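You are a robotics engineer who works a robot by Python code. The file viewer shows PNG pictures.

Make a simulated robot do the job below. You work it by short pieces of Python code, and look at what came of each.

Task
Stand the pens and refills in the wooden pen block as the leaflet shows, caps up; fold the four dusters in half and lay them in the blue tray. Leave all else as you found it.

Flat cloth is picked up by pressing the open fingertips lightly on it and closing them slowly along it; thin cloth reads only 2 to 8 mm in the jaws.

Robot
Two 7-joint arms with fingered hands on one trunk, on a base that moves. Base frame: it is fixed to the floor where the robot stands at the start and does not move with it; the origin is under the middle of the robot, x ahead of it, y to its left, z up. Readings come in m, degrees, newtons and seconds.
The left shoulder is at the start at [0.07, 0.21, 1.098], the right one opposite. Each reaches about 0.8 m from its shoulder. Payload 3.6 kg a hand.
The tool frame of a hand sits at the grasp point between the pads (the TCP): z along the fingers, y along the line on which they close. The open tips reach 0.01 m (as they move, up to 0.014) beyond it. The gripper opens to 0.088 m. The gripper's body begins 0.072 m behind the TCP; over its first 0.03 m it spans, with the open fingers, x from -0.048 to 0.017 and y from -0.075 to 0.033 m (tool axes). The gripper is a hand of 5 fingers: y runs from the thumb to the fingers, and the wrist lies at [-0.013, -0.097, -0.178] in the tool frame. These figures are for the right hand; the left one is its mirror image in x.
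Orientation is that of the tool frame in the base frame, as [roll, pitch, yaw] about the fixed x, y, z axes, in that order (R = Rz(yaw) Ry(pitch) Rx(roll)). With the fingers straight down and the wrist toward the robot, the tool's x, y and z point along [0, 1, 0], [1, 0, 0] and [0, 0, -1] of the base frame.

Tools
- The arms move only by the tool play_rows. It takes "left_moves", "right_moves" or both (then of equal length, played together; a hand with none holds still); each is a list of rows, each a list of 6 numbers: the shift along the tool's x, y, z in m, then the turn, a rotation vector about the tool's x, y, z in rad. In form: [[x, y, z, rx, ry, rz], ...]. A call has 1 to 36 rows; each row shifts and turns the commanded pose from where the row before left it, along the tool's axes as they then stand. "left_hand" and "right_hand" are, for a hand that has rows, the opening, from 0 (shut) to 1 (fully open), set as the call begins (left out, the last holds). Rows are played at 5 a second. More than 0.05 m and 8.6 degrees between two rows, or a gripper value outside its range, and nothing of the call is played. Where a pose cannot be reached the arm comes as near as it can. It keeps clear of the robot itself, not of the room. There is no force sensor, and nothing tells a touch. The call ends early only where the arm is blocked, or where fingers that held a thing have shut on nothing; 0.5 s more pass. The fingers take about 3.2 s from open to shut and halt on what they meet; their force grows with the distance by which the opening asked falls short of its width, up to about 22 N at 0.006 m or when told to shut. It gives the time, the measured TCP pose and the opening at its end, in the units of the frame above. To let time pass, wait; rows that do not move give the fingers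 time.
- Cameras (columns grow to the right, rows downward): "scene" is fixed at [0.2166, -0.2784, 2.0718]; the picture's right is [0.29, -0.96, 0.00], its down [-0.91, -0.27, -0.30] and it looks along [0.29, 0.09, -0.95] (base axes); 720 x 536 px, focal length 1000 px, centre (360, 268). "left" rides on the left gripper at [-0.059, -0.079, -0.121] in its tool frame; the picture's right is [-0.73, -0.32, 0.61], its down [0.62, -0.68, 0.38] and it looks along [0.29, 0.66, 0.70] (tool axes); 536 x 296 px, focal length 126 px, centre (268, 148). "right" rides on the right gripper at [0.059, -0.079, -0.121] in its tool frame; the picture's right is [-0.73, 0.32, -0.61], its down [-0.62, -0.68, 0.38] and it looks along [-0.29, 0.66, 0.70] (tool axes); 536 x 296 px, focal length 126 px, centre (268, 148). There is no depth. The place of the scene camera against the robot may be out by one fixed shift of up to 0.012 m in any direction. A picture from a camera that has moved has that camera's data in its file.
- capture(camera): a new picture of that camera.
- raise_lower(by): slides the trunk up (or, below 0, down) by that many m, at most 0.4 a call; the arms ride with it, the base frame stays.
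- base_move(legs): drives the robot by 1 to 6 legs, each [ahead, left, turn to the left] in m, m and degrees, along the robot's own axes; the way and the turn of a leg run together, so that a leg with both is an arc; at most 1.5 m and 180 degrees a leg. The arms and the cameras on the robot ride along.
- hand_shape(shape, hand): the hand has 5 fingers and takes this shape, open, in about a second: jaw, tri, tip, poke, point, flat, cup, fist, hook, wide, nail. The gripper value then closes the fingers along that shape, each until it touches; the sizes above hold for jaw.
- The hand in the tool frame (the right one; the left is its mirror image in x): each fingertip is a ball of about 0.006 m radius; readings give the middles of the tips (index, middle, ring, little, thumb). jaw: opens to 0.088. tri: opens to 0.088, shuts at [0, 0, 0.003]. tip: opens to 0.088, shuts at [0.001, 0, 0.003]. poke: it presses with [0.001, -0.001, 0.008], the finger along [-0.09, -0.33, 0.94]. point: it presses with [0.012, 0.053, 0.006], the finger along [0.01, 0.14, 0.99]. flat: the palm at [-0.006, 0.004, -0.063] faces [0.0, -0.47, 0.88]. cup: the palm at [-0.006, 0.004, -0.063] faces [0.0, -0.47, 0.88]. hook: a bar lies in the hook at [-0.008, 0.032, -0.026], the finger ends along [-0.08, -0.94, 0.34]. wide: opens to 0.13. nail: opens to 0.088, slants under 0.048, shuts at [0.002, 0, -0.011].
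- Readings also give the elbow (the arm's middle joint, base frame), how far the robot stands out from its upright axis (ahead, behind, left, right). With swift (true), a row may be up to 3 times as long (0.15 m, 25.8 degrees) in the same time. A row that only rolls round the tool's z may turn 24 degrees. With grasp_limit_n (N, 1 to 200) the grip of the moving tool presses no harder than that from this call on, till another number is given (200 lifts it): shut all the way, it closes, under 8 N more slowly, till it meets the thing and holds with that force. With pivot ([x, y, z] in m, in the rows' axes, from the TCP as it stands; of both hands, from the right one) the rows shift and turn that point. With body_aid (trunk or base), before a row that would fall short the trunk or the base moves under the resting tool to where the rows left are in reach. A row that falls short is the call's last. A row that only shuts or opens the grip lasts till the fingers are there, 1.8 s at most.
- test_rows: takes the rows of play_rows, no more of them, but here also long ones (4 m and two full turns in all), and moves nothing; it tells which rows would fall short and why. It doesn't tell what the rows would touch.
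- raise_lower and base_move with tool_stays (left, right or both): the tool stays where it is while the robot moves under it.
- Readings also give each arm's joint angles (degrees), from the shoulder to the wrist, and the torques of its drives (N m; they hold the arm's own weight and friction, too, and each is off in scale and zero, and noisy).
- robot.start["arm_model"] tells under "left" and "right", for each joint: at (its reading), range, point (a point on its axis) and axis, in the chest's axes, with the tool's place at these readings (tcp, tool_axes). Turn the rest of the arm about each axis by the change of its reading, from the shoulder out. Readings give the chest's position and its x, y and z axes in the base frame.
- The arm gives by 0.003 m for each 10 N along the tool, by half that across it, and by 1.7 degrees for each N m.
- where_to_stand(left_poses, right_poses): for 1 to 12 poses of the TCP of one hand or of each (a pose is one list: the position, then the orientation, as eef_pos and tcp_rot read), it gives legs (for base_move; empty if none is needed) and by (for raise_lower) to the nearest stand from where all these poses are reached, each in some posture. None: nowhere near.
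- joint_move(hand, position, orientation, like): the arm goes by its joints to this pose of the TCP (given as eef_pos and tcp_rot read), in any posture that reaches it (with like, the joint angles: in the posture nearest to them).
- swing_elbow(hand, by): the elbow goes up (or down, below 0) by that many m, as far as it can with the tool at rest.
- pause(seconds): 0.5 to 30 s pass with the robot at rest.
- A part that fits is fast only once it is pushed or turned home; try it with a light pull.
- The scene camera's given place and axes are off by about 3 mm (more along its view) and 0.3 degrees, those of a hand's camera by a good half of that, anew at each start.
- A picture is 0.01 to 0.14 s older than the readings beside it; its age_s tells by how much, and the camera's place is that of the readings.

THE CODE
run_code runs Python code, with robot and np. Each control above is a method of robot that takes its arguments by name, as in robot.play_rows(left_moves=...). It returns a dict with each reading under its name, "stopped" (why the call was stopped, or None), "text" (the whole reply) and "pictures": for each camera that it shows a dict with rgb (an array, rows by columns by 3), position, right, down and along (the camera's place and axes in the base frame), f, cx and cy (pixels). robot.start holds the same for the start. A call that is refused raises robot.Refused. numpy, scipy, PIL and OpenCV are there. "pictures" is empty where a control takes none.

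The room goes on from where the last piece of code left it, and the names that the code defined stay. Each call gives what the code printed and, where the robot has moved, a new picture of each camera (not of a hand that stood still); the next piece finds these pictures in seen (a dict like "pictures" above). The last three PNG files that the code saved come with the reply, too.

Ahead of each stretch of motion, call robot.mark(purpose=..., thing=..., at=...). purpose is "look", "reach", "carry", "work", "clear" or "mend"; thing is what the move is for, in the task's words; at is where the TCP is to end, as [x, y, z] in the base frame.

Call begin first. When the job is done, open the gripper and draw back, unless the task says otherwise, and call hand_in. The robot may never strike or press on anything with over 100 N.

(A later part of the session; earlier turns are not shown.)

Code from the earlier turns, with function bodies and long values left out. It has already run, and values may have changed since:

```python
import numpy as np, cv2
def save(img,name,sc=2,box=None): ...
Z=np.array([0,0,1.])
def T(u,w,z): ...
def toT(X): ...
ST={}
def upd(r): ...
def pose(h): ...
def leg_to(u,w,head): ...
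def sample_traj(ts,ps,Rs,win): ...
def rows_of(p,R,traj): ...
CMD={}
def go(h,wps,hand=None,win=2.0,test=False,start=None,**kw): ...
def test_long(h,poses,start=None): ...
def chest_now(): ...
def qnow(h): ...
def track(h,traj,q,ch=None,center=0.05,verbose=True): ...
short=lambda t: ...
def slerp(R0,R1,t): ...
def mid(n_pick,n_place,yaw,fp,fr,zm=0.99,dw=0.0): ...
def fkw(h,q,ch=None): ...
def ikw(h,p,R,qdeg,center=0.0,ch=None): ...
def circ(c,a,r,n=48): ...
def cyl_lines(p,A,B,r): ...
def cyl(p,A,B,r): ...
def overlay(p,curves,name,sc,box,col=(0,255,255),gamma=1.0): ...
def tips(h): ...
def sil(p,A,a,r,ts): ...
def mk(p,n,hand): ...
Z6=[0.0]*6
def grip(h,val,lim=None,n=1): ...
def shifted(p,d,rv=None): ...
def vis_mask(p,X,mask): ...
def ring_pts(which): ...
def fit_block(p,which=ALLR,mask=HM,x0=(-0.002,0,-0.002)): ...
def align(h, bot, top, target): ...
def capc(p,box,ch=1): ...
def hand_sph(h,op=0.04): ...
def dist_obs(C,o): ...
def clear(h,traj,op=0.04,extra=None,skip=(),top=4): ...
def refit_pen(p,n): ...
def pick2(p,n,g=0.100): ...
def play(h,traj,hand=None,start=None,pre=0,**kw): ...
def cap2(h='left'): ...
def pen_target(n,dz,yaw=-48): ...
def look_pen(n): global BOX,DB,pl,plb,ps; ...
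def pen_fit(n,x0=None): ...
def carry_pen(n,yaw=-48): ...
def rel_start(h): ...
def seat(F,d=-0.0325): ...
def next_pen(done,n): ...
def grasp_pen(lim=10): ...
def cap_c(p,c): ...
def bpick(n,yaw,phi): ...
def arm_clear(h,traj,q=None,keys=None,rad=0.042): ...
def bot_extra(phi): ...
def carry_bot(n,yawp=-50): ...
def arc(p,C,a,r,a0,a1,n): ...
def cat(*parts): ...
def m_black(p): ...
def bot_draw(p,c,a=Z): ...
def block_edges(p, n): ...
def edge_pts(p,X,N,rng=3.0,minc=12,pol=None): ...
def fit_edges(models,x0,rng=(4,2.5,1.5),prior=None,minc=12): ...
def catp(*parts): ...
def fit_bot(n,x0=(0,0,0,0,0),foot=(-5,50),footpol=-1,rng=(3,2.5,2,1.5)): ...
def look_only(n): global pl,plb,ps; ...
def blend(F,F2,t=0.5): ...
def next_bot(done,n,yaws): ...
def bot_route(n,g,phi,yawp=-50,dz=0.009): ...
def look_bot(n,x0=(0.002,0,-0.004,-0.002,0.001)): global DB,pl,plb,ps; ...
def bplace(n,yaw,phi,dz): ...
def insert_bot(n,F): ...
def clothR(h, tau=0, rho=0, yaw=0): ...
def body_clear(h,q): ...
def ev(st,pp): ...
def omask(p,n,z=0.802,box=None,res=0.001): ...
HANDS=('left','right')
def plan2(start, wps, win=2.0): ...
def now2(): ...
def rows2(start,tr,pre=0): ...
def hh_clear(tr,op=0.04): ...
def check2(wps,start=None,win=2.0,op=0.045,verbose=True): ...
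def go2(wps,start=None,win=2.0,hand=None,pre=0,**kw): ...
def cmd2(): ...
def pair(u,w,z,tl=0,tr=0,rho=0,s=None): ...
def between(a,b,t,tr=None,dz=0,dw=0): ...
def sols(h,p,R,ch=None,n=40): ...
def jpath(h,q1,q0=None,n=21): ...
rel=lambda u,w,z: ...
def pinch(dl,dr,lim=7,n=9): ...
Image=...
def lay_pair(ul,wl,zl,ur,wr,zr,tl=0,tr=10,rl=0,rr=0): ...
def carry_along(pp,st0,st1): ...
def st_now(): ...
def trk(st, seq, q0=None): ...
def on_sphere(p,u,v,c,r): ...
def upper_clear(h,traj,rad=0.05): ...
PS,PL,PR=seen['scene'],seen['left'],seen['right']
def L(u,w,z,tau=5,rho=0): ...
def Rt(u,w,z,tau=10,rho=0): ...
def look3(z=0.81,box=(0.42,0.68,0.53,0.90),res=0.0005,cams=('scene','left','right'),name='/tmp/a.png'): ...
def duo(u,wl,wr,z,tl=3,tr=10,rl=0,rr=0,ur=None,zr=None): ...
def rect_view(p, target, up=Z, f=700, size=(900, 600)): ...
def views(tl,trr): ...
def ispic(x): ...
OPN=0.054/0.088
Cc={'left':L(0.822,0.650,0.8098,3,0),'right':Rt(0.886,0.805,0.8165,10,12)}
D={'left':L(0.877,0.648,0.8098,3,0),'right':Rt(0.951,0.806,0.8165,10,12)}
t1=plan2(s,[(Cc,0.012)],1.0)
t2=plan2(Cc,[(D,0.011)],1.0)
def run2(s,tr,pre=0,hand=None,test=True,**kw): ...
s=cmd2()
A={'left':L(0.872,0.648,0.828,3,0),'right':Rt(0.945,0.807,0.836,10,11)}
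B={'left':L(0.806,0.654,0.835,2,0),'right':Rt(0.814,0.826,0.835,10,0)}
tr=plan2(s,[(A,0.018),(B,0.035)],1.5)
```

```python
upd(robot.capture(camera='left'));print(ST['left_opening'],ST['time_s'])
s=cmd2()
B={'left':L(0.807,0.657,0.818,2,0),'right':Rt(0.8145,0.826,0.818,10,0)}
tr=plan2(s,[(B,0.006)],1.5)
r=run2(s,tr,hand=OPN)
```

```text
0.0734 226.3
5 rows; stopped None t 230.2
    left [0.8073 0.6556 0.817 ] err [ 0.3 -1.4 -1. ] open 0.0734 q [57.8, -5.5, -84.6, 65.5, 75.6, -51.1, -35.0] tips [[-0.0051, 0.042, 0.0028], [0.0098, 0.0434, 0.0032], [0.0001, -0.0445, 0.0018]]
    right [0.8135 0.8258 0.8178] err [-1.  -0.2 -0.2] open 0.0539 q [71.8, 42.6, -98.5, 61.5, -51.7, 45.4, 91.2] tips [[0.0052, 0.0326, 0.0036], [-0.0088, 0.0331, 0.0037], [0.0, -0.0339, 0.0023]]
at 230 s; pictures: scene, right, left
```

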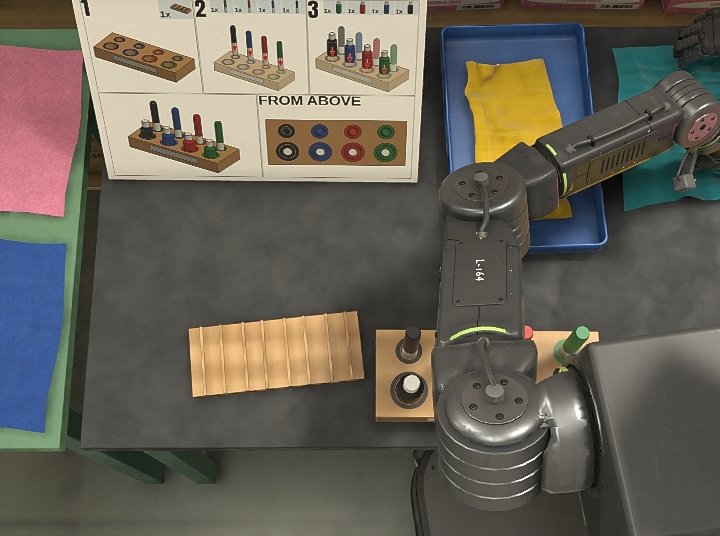

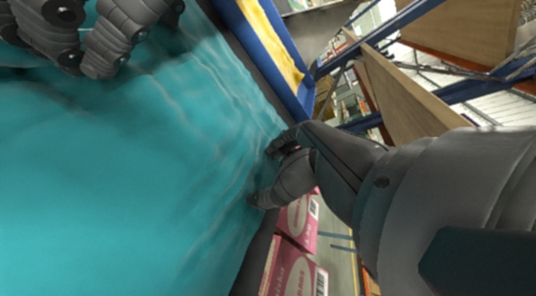

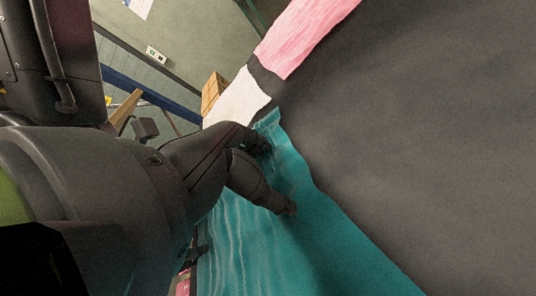

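```python
print(r['text'][:900])
r=upd(robot.play_rows(left_moves=[Z6],left_hand=0.0505/0.088));print(ST['left_opening'],ST['time_s'],ST['left_fingertips'])
```

```text
time_s: 230.2
left_eef_pos: [0.8604, -0.5841, 0.817]
left_tcp_rot: [-179.9, -2.1, 16.7]
left_opening: 0.0734
left_shape: jaw
left_fingertips: [[-0.0051, 0.042, 0.0028], [0.0098, 0.0434, 0.0032], [0.023, 0.0434, 0.0003], [0.0369, 0.0429, -0.0136], [0.0001, -0.0445, 0.0018]]
left_joint angles: [57.8, -5.5, -84.6, 65.5, 75.6, -51.1, -35.0]
left_joint torques: [12.56, -3.09, 5.53, 4.05, 0.16, 0.41, -0.12]
left_elbow: [0.618, -0.298, 1.042]
right_eef_pos: [1.0252, -0.541, 0.8178]
right_tcp_rot: [179.8, 9.9, -163.3]
right_opening: 0.0539
right_shape: jaw
right_fingertips: [[0.0052, 0.0326, 0.0036], [-0.0088, 0.0331, 0.0037], [-0.0233, 0.0334, 0.0008], [-0.0349, 0.0317, -0.0089], [0.0, -0.0339, 0.0023]]
right_joint angles: [71.8, 42.6, -98.5, 61.5, -51.7, 45.4, 91.2]
right_joint torques: [13.09, 1.75, 4.32, 0.32, 0.3, -0.09, 0.03]
right_elbow: [0.826, -0.807, 1.12]
left joints allow a turn abou
0.0534 233.7 [[-0.0048, 0.0314, 0.0036], [0.0096, 0.0312, 0.0029], [0.0229, 0.0323, 0.0006], [0.0359, 0.0332, -0.0092], [-0.0008, -0.0317, 0.0032]]
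at 234 s; pictures: scene, left
```

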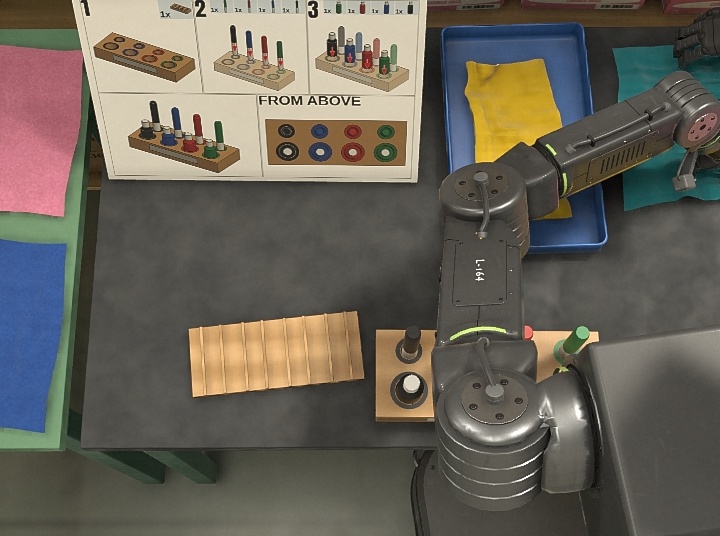

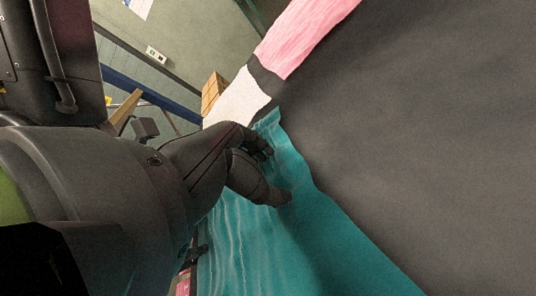

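```python
s=cmd2()
B={'left':L(0.807,0.657,0.8095,2,0),'right':Rt(0.8148,0.826,0.8096,10,0)}
r=run2(s,plan2(s,[(B,0.006)],1.0))
robot.mark(purpose='work',thing='pinch the teal duster along its middle line',at=[float(x) for x in CMD['left'][0]])
pinch(0,0,lim=12,n=10)
def views(tl,trr,box=(0.65,0.97,0.57,0.90)):
    look3(0.803,box,0.0006)
    Image.fromarray(rect_view(PL,tl,f=800)).save('/tmp/b.png')
    Image.fromarray(rect_view(PR,trr,f=500,size=(1100,600))).save('/tmp/c.png')
views(T(0.807,0.66,0.81),T(0.81,0.76,0.81))
```

```text
3 rows; stopped None t 234.9
    left [0.807  0.6549 0.81  ] err [-0.  -2.1  0.5] open 0.0476 q [57.1, -5.8, -84.7, 64.4, 75.7, -50.5, -36.2] tips [[-0.0053, 0.0306, 0.0035], [0.0097, 0.0299, 0.0029], [-0.0003, -0.0291, 0.0026]]
    right [0.8143 0.8253 0.8113] err [-0.5 -0.7  1.7] open 0.054 q [70.6, 42.0, -97.9, 60.0, -51.1, 45.5, 89.7] tips [[0.0052, 0.0326, 0.0036], [-0.0088, 0.0331, 0.0037], [0.0, -0.0339, 0.0023]]
stopped None t 240.3
    left [0.8075 0.6549 0.8101] open 0.0 [[-0.0046, 0.0113, 0.0018], [0.0104, 0.0044, 0.0048], [0.0006, -0.0027, 0.0027]] [11.23, -2.12, 3.91, 2.61, -0.19, 0.12, -0.08]
    right [0.8131 0.825  0.8112] open 0.0 [[0.0056, 0.025, 0.003], [-0.0088, -0.0062, 0.0012], [0.0014, 0.0147, -0.0026]] [11.5, 3.48, 2.68, -0.24, -0.27, 0.08, -0.01]
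at 240 s; pictures: scene, right, left, a.png, b.png, c.png
```

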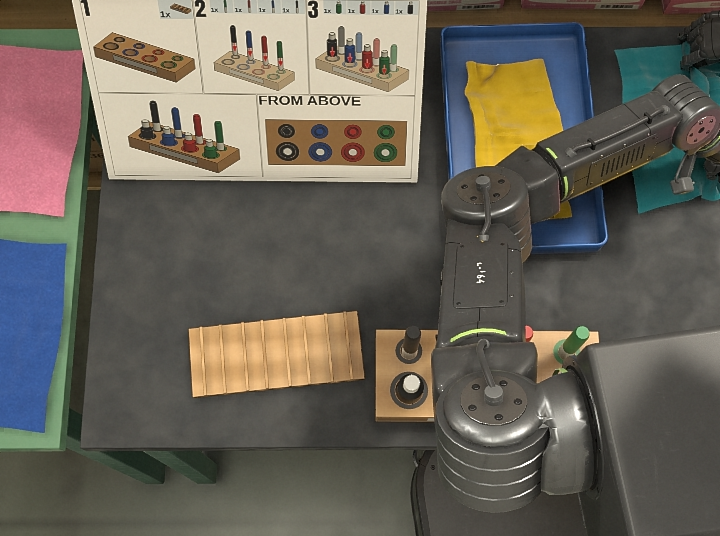

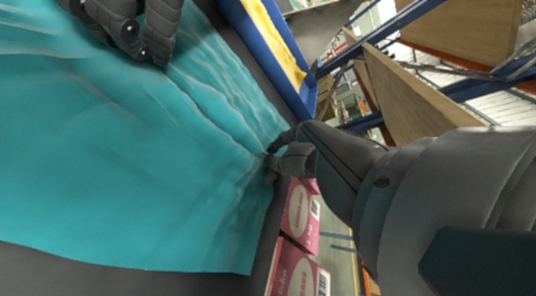

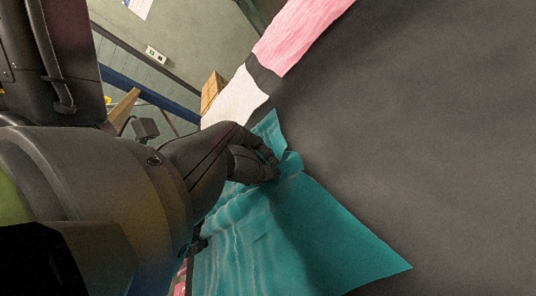

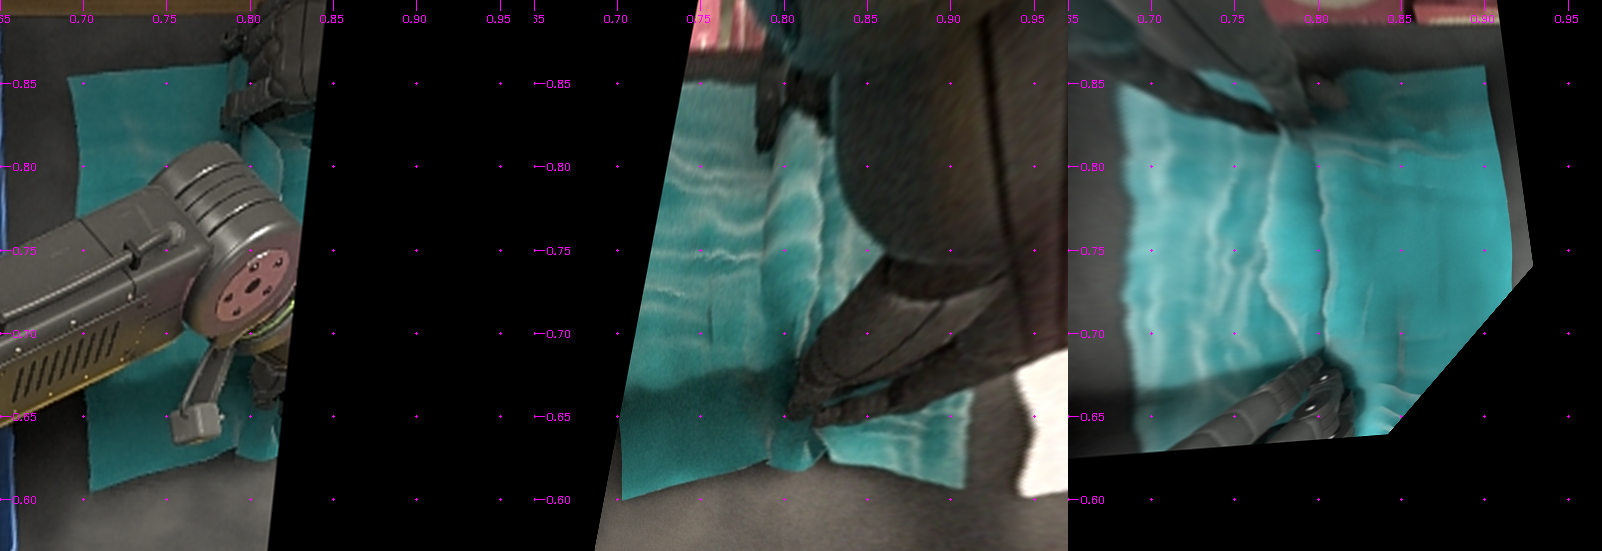

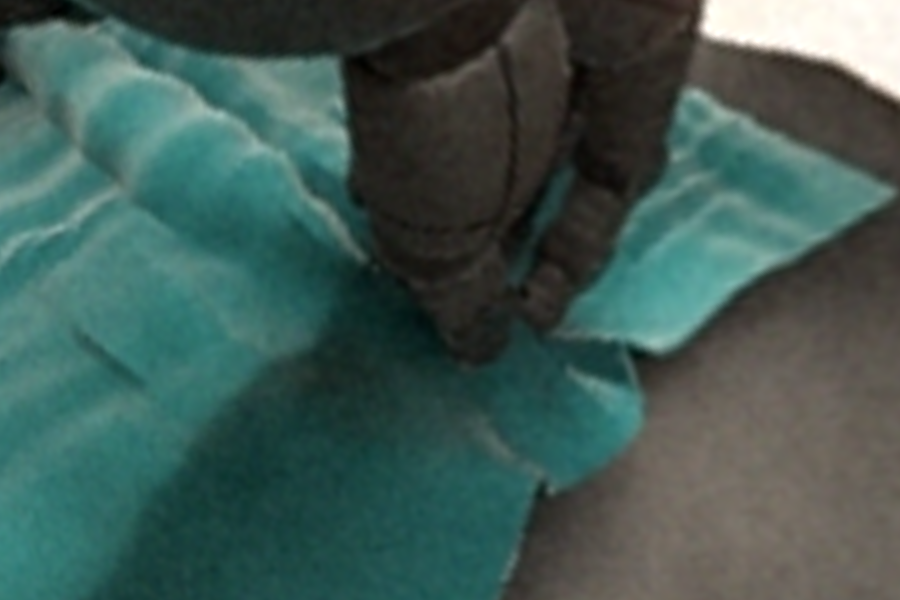

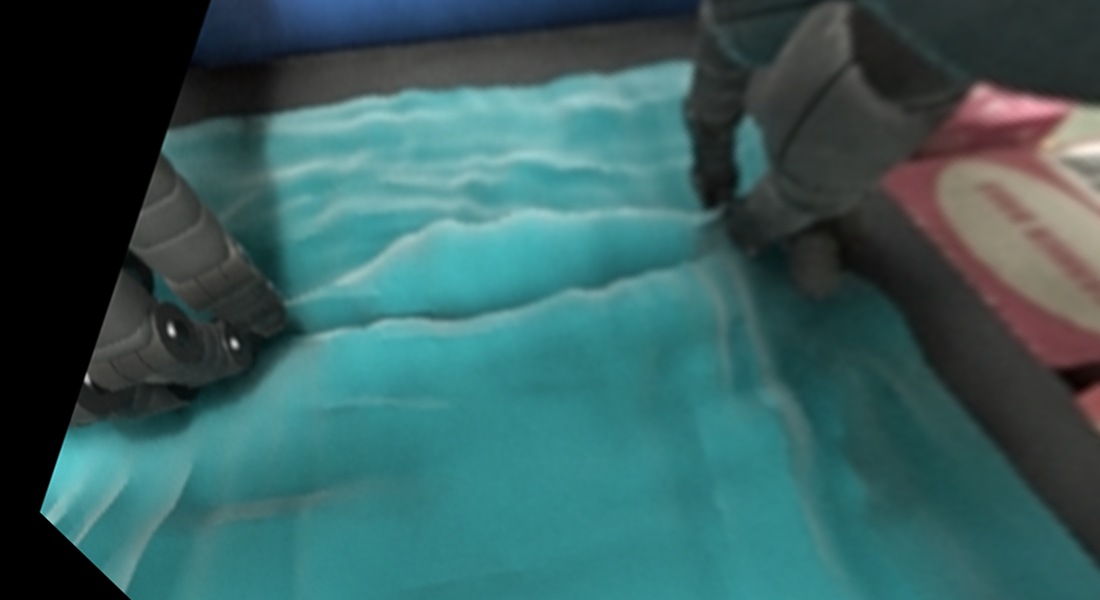

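```python
s=cmd2()
B={h:(s[h][0]+Z*0.02,s[h][1]) for h in HANDS}
r=run2(s,plan2(s,[(B,0.007)],1.0))
views(T(0.807,0.66,0.81),T(0.81,0.76,0.81))
```

```text
4 rows; stopped None t 241.6
    left [0.8073 0.6554 0.8287] err [ 0.3 -1.6 -0.8] open 0.0 q [58.7, -5.1, -84.0, 67.4, 75.2, -52.3, -33.4] tips [[-0.0046, 0.0113, 0.0018], [0.0104, 0.0044, 0.0048], [0.0001, -0.0013, 0.0026]]
    right [0.814  0.8254 0.8298] err [-0.8 -0.6  0.2] open 0.0 q [73.3, 43.8, -98.8, 63.6, -52.5, 45.7, 92.9] tips [[0.0055, 0.0245, 0.0032], [-0.0088, -0.0062, 0.0012], [0.0014, 0.0147, -0.0026]]
at 242 s; pictures: scene, right, left, a.png, b.png, c.png
```

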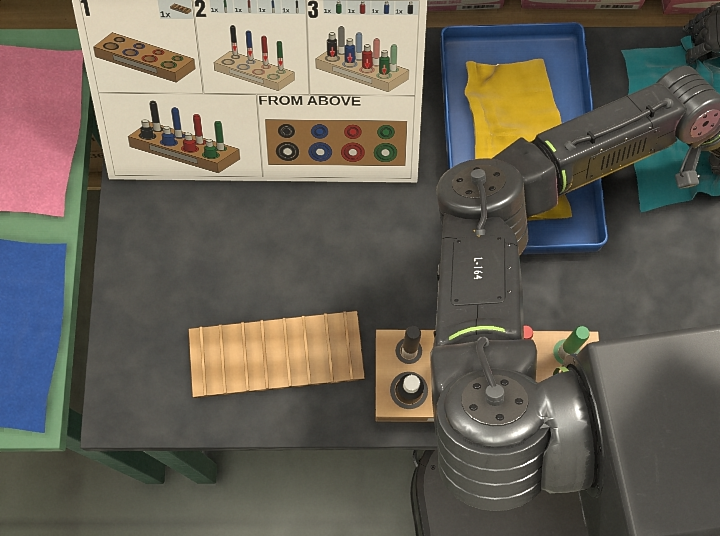

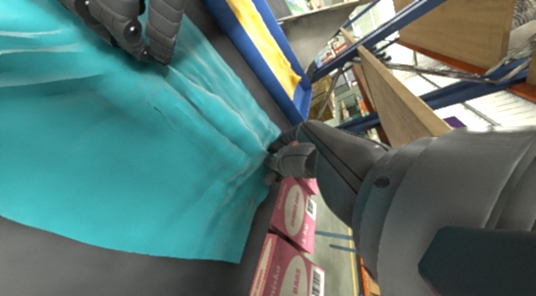

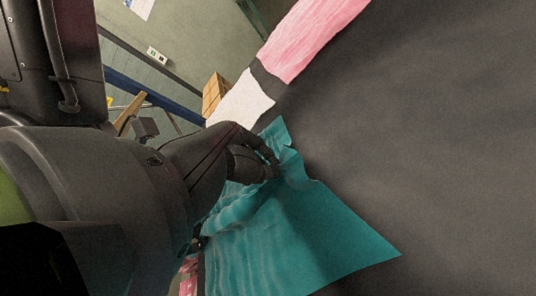

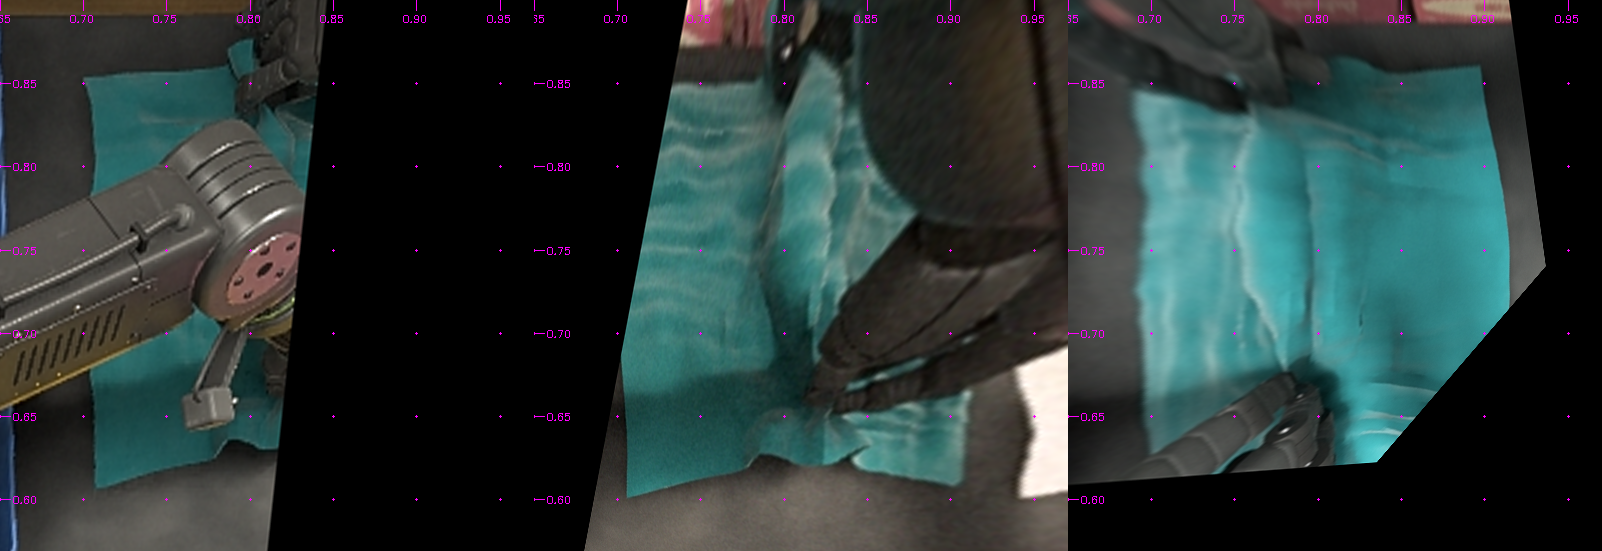

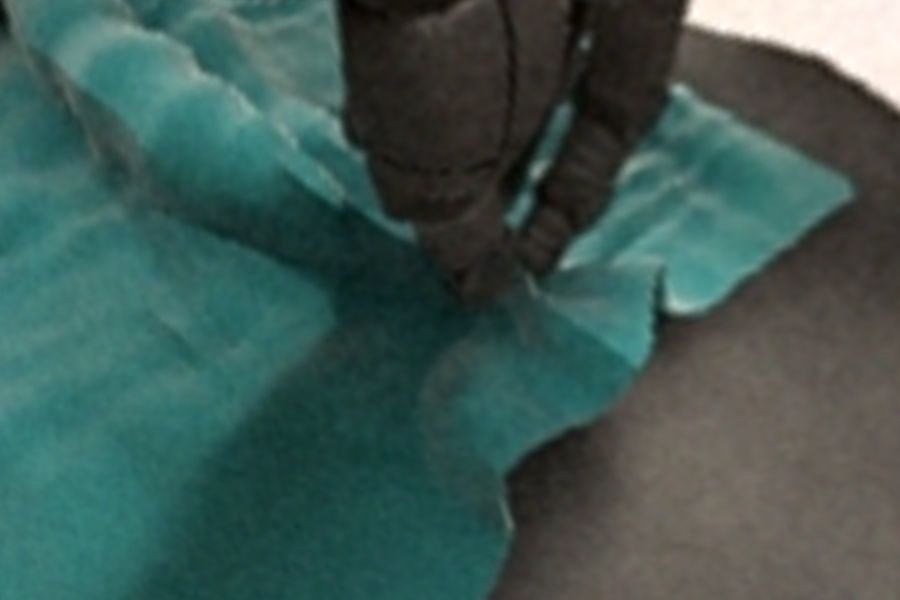

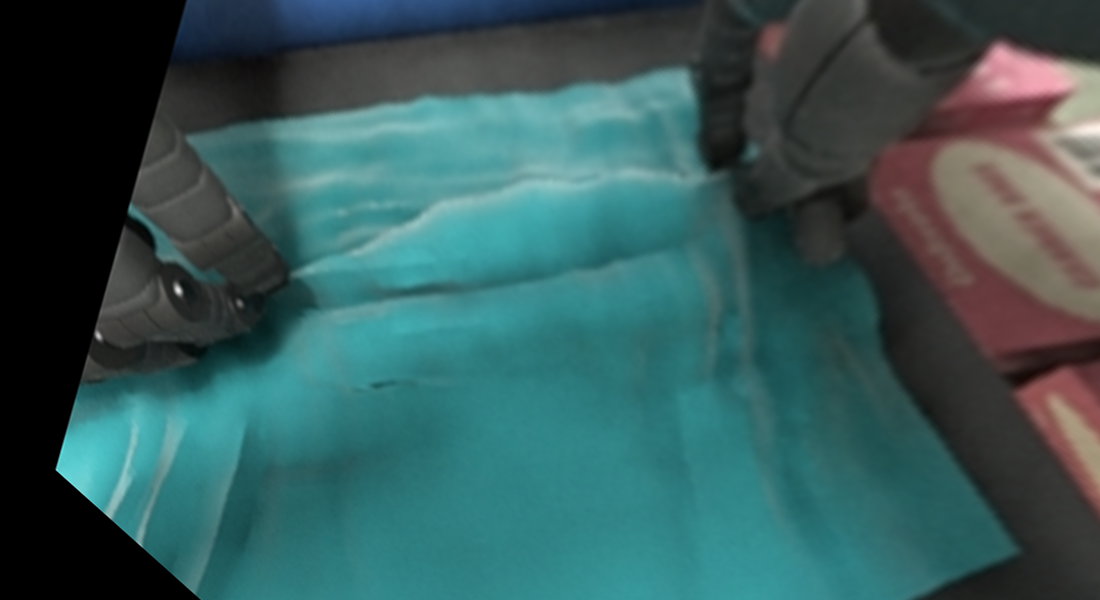

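```python
robot.mark(purpose='carry',thing='teal duster, folded in half, to the blue tray',at=[float(x) for x in T(0.5,0.63,0.83)])
s=cmd2()
B={'left':L(0.803,0.655,0.87,3,0),'right':Rt(0.815,0.824,0.87,10,0)}
C={'left':L(0.765,0.650,0.935,5,0),'right':Rt(0.783,0.819,0.935,10,0)}
tr=plan2(s,[(B,0.012),(C,0.02)],1.5);print(clear('right',tr['right'],0.01,skip=('table',)))
r=run2(s,tr)
views(T(0.77,0.70,0.88),T(0.77,0.74,0.88))
```

```text
[(0.024, 'shelf', 0, 9), (0.132, 'trayR', 0, 3), (0.138, 'trayF', 0, 13), (0.283, 'trayN', 0, 10)]
9 rows; stopped None t 243.8
    left [0.7655 0.648  0.9341] err [ 0.5 -2.  -0.9] open 0.0 q [70.7, 6.1, -83.2, 89.2, 78.1, -57.6, -20.3] tips [[-0.0046, 0.0113, 0.0018], [0.0104, 0.0044, 0.0048], [0.0009, -0.0001, 0.0025]]
    right [0.7824 0.8182 0.9348] err [-0.6 -0.8 -0.2] open 0.0 q [88.6, 47.4, -104.0, 77.9, -56.5, 47.9, 109.4] tips [[0.0055, 0.0245, 0.0032], [-0.0088, -0.0062, 0.0012], [0.0014, 0.0147, -0.0026]]
at 244 s; pictures: scene, right, left, a.png, b.png, c.png
```

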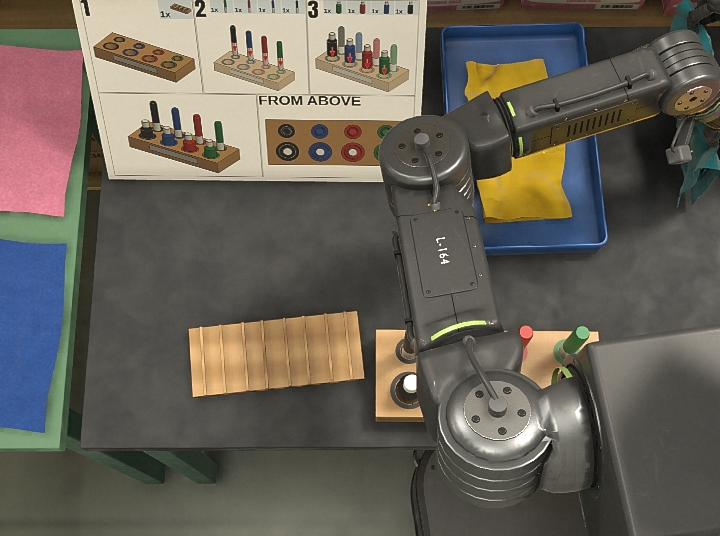

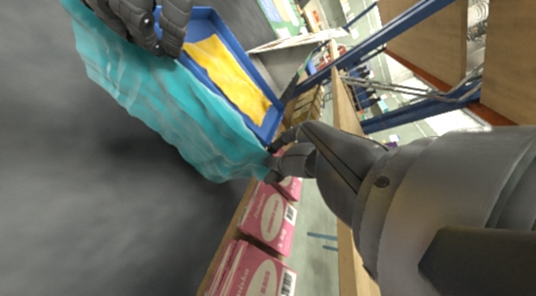

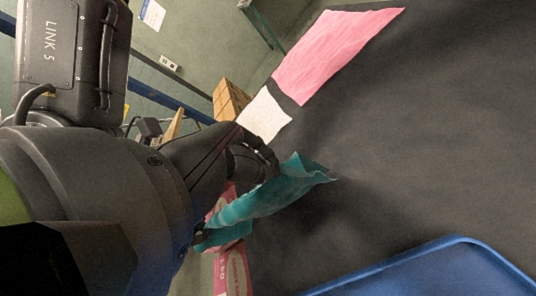

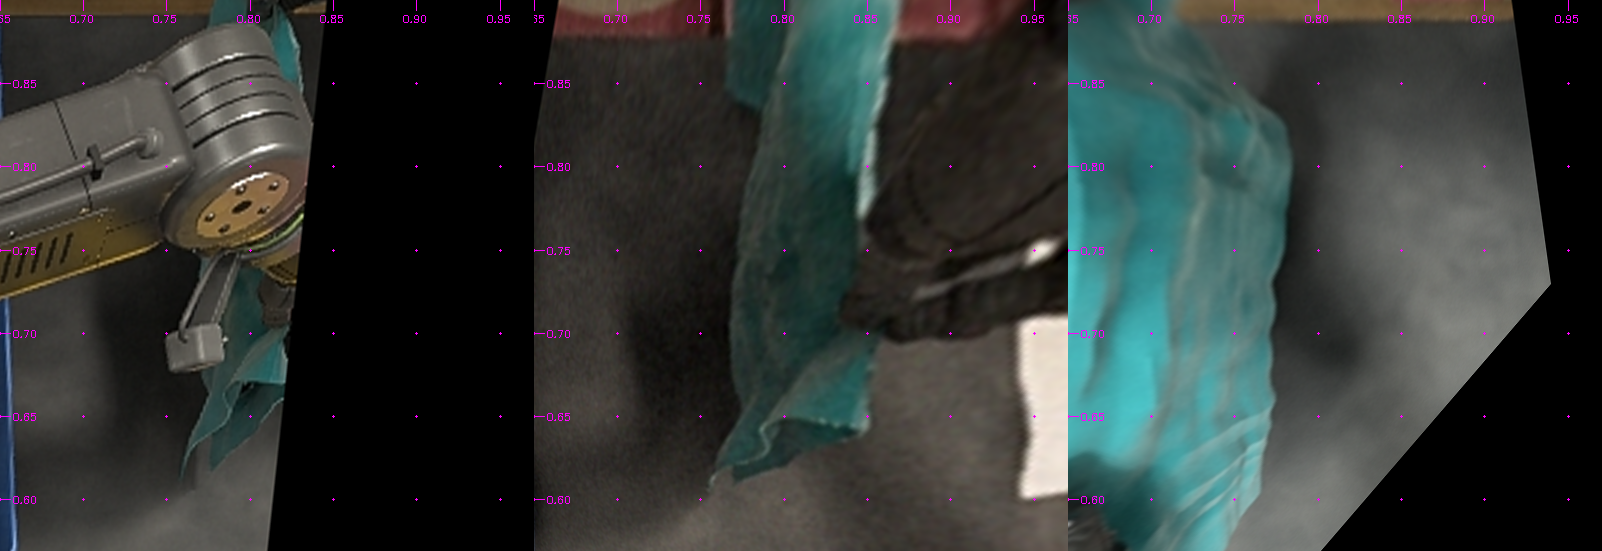

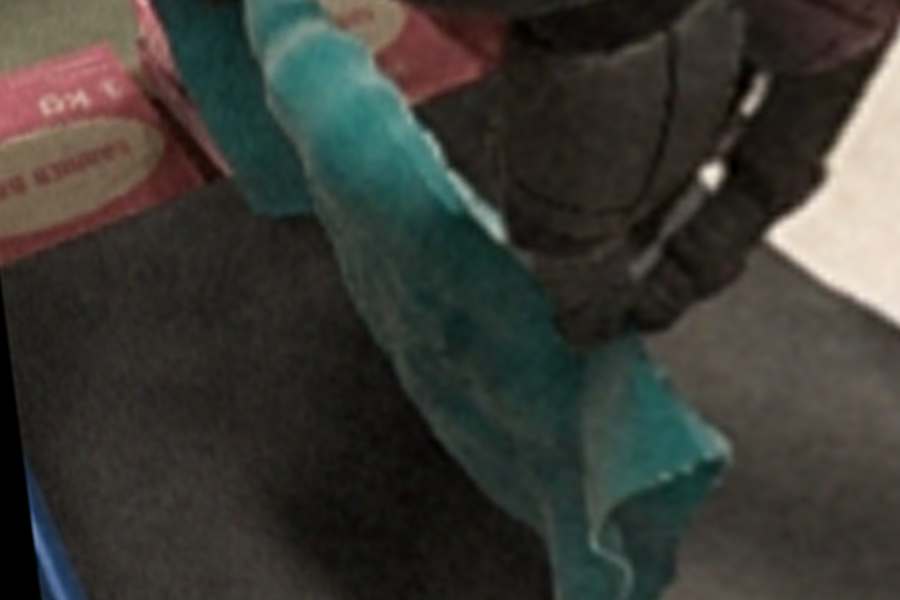

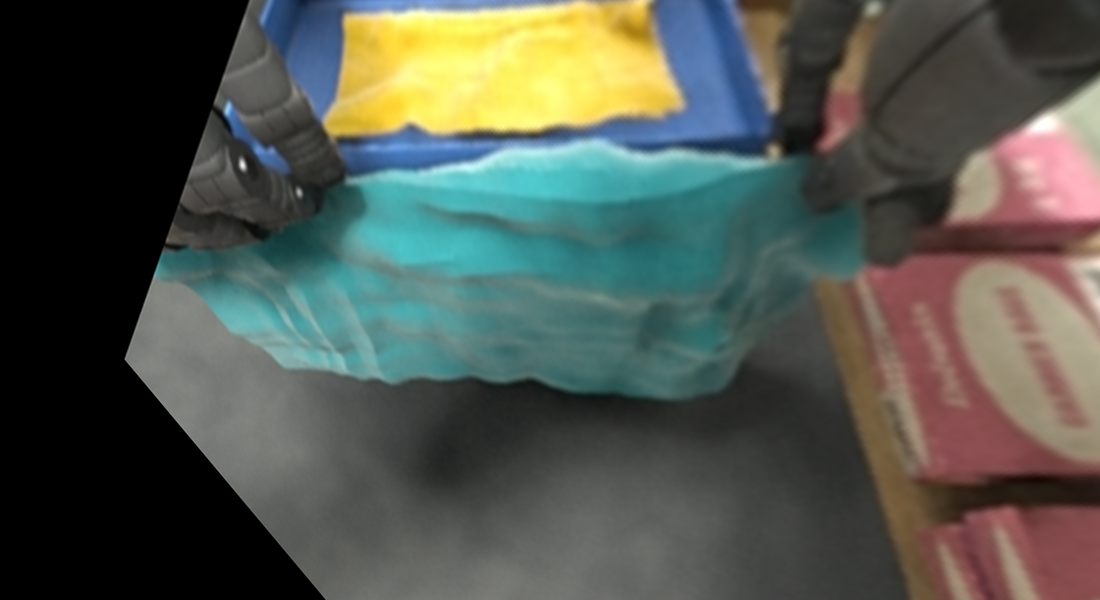

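```python
def lay_wps(dul,dur,wl,wr,dz=0.0,tl=5,tr=10,du=0.0):
    P=[(0.70,0.956,0.014,0.035),(0.645,0.954,0.007,0.03),(0.622,0.938,0.004,0.022),(0.600,0.920,0.002,0.02),(0.575,0.903,0,0.02),(0.548,0.882,0,0.02),(0.522,0.856,0,0.02),(0.503,0.830,0,0.02)]
    return [({'left':L(u+dul+du,wl+dw,z+dz*min(1,i/2),tl,0),'right':Rt(u+dur+du,wr+dw,z+dz*min(1,i/2),tr,0)},v) for i,(u,z,dw,v) in enumerate(P)]
s=cmd2();wps=lay_wps(-0.003,0.02,0.626,0.795)
if check2(wps,start=s,op=0.03,win=1.5): r=go2(wps,start=s,win=1.5)
look3(0.814)
```

```text
15 rows: every row is in reach hand-hand 0.077
    left [(0.007, 'trayL', 14, 5), (0.055, 'leaflet', 14, 18), (0.057, 'trayN', 14, 3)] ((0.083, 'leaflet', 14), array([ 56.,  46., -81., 101.,  92., -51., -57.]))
    right [(0.027, 'trayL', 14, 3), (0.032, 'shelf', 0, 9), (0.048, 'trayF', 14, 9)] ((0.049, 'shelf', 0), array([  77.,    6., -108.,   52.,  -64.,   33.,  125.]))
15 rows; stopped None t 249.5
    left [0.5002 0.6238 0.8292] err [ 0.2 -2.2 -0.8] 0.05 open 0.0 q [56.3, 46.8, -81.1, 101.8, 91.1, -50.7, -56.0] tq [11.5, 2.2, 5.96, 3.41, 0.15, 0.34, -0.02]
    right [0.5222 0.7951 0.8303] err [-0.8  0.1  0.3] 0.11 open 0.0 q [77.0, 6.9, -107.7, 52.9, -65.0, 32.9, 126.2] tq [14.87, 0.22, 3.98, 0.23, 0.14, -0.37, 0.02]
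at 249 s; pictures: scene, right, left, a.png
```

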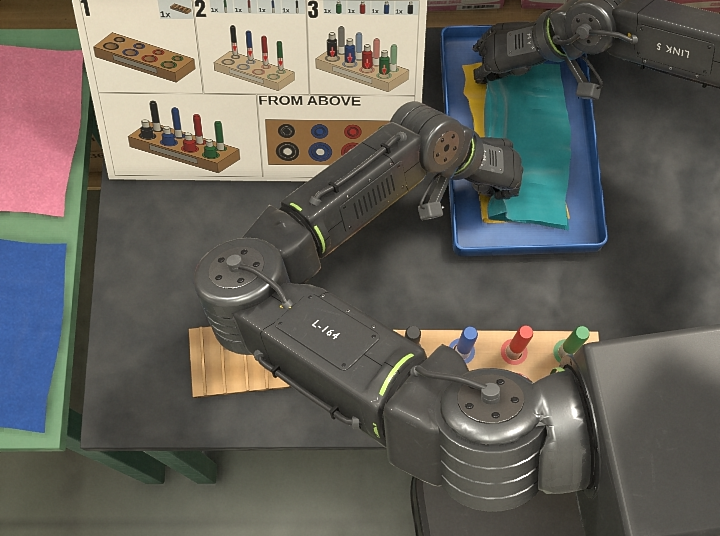

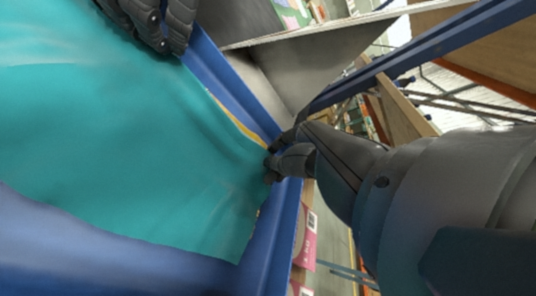

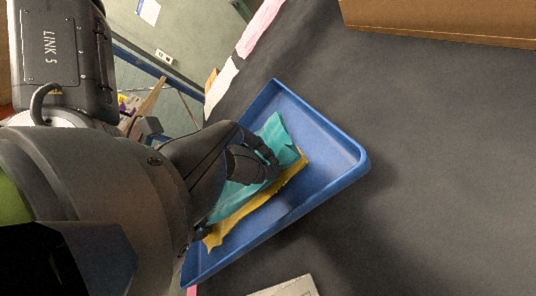

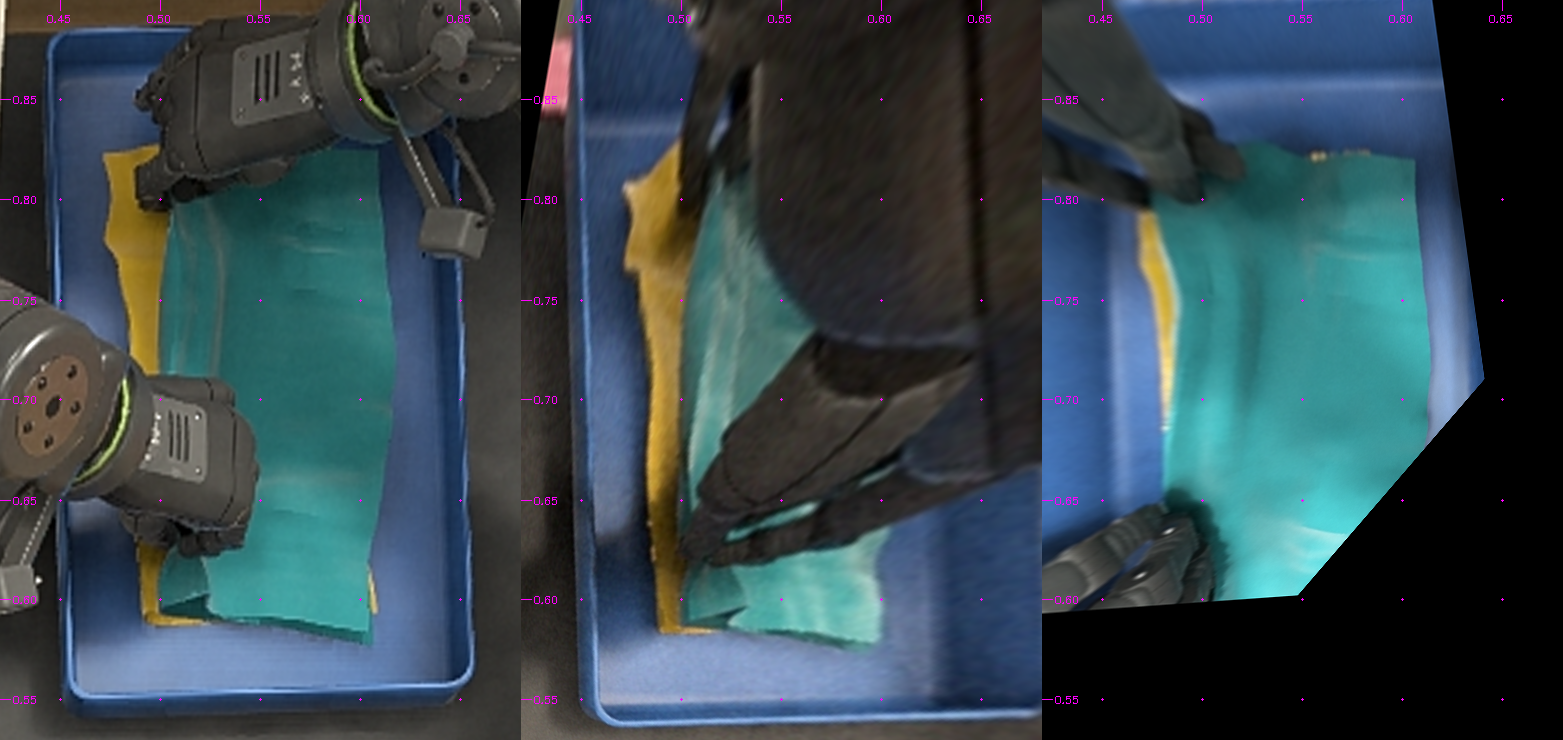

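```python
robot.mark(purpose='clear',thing='teal duster',at=[float(x) for x in T(0.53,0.63,0.90)])
s=cmd2()
A={'left':L(0.495,0.626,0.838,5,0),'right':Rt(0.514,0.795,0.838,10,0)}
B={'left':L(0.495,0.626,0.862,5,0),'right':Rt(0.514,0.795,0.862,10,0)}
C={'left':L(0.545,0.632,0.895,5,0),'right':Rt(0.56,0.80,0.895,10,0)}
wps=[(A,0.006),(B,0.016),(C,0.035)]
if check2(wps,start=s,op=0.024,win=1.5): r=go2(wps,start=s,win=1.5,pre=3,hand=0.024/0.088)
look3(0.814)
```

```text
7 rows: every row is in reach hand-hand 0.074
    left [(0.01, 'trayL', 0, 5), (0.055, 'leaflet', 0, 18), (0.057, 'trayN', 0, 3)] ((0.083, 'leaflet', 0), array([ 64.,  42., -80., 106.,  90., -56., -44.]))
    right [(0.027, 'trayL', 1, 3), (0.049, 'trayF', 0, 9), (0.05, 'shelf', 6, 9)] ((0.067, 'shelf', 6), array([  86.,   16., -108.,   66.,  -65.,   36.,  131.]))
10 rows; stopped None t 252.6
    left [0.5457 0.6295 0.8942] err [ 0.7 -2.5 -0.8] 0.12 open 0.0255 q [64.0, 42.7, -80.6, 107.6, 89.2, -55.3, -42.7] tq [11.67, 1.1, 6.53, 3.03, 0.11, 0.49, -0.04]
    right [0.5596 0.7991 0.8958] err [-0.4 -0.9  0.8] 0.11 open 0.0253 q [86.4, 16.7, -109.0, 67.3, -65.7, 34.9, 132.5] tq [15.67, 0.85, 4.96, -0.01, 0.18, -0.35, 0.02]
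at 253 s; pictures: scene, right, left, a.png
```

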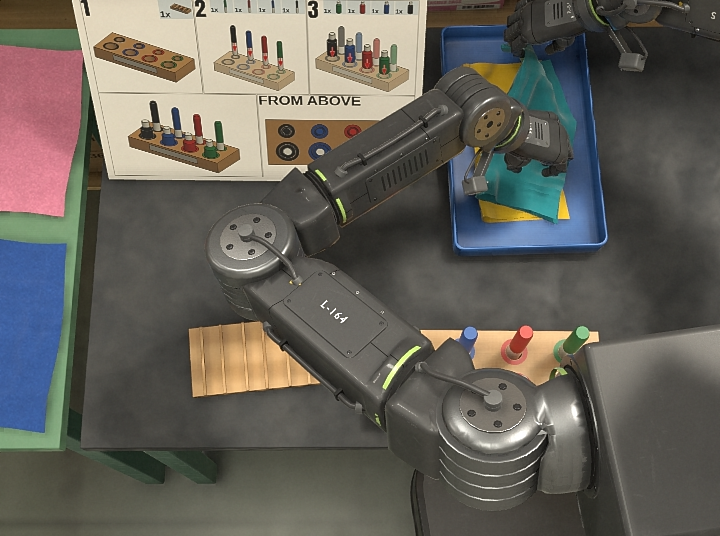

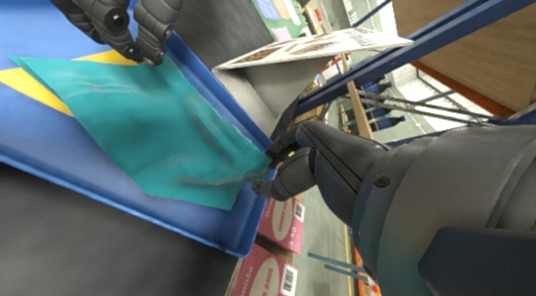

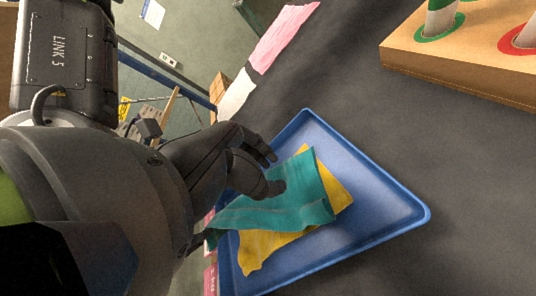

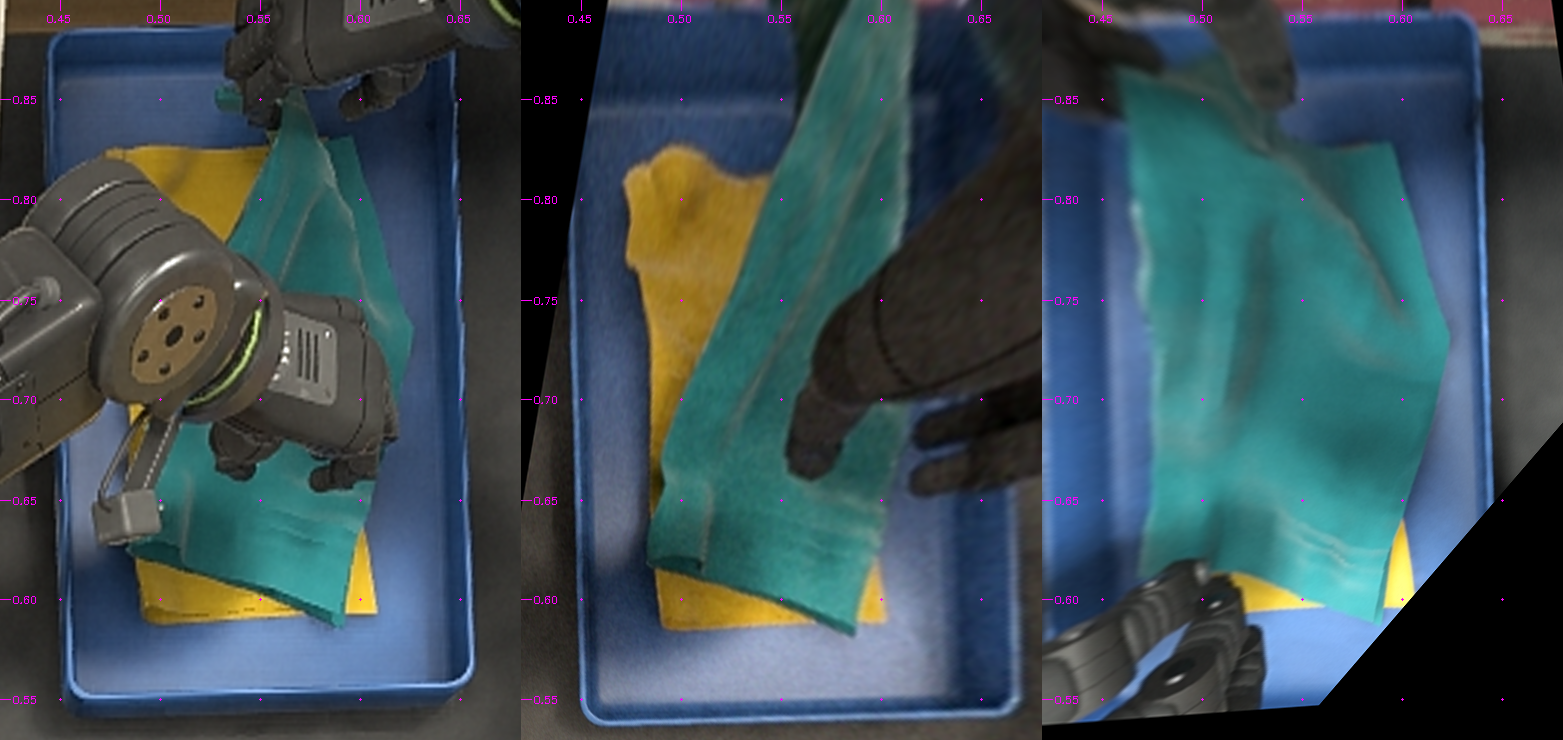

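```python
c=pose('right')[0]
Image.fromarray(rect_view(PR,c,f=1100,size=(900,700))).save('/tmp/b.png')
Image.fromarray(rect_view(PL,c-Z*0.01,f=1500,size=(900,700))).save('/tmp/c.png')
save(PS['rgb'],'/tmp/a.png',10,(490,0,590,80))
print(ST['right_fingertips'],ST['left_fingertips'])
```

```text
[[0.0048, 0.0175, 0.0037], [-0.0093, 0.0181, 0.0032], [-0.024, 0.0182, -0.0003], [-0.0359, 0.0196, -0.0099], [0.0002, -0.0187, 0.0023]] [[-0.0052, 0.0184, 0.0031], [0.0082, 0.0177, 0.0025], [0.0233, 0.0175, -0.0001], [0.0358, 0.0201, -0.0097], [0.0003, -0.0189, 0.0014]]
at 253 s; pictures: b.png, c.png, a.png
```

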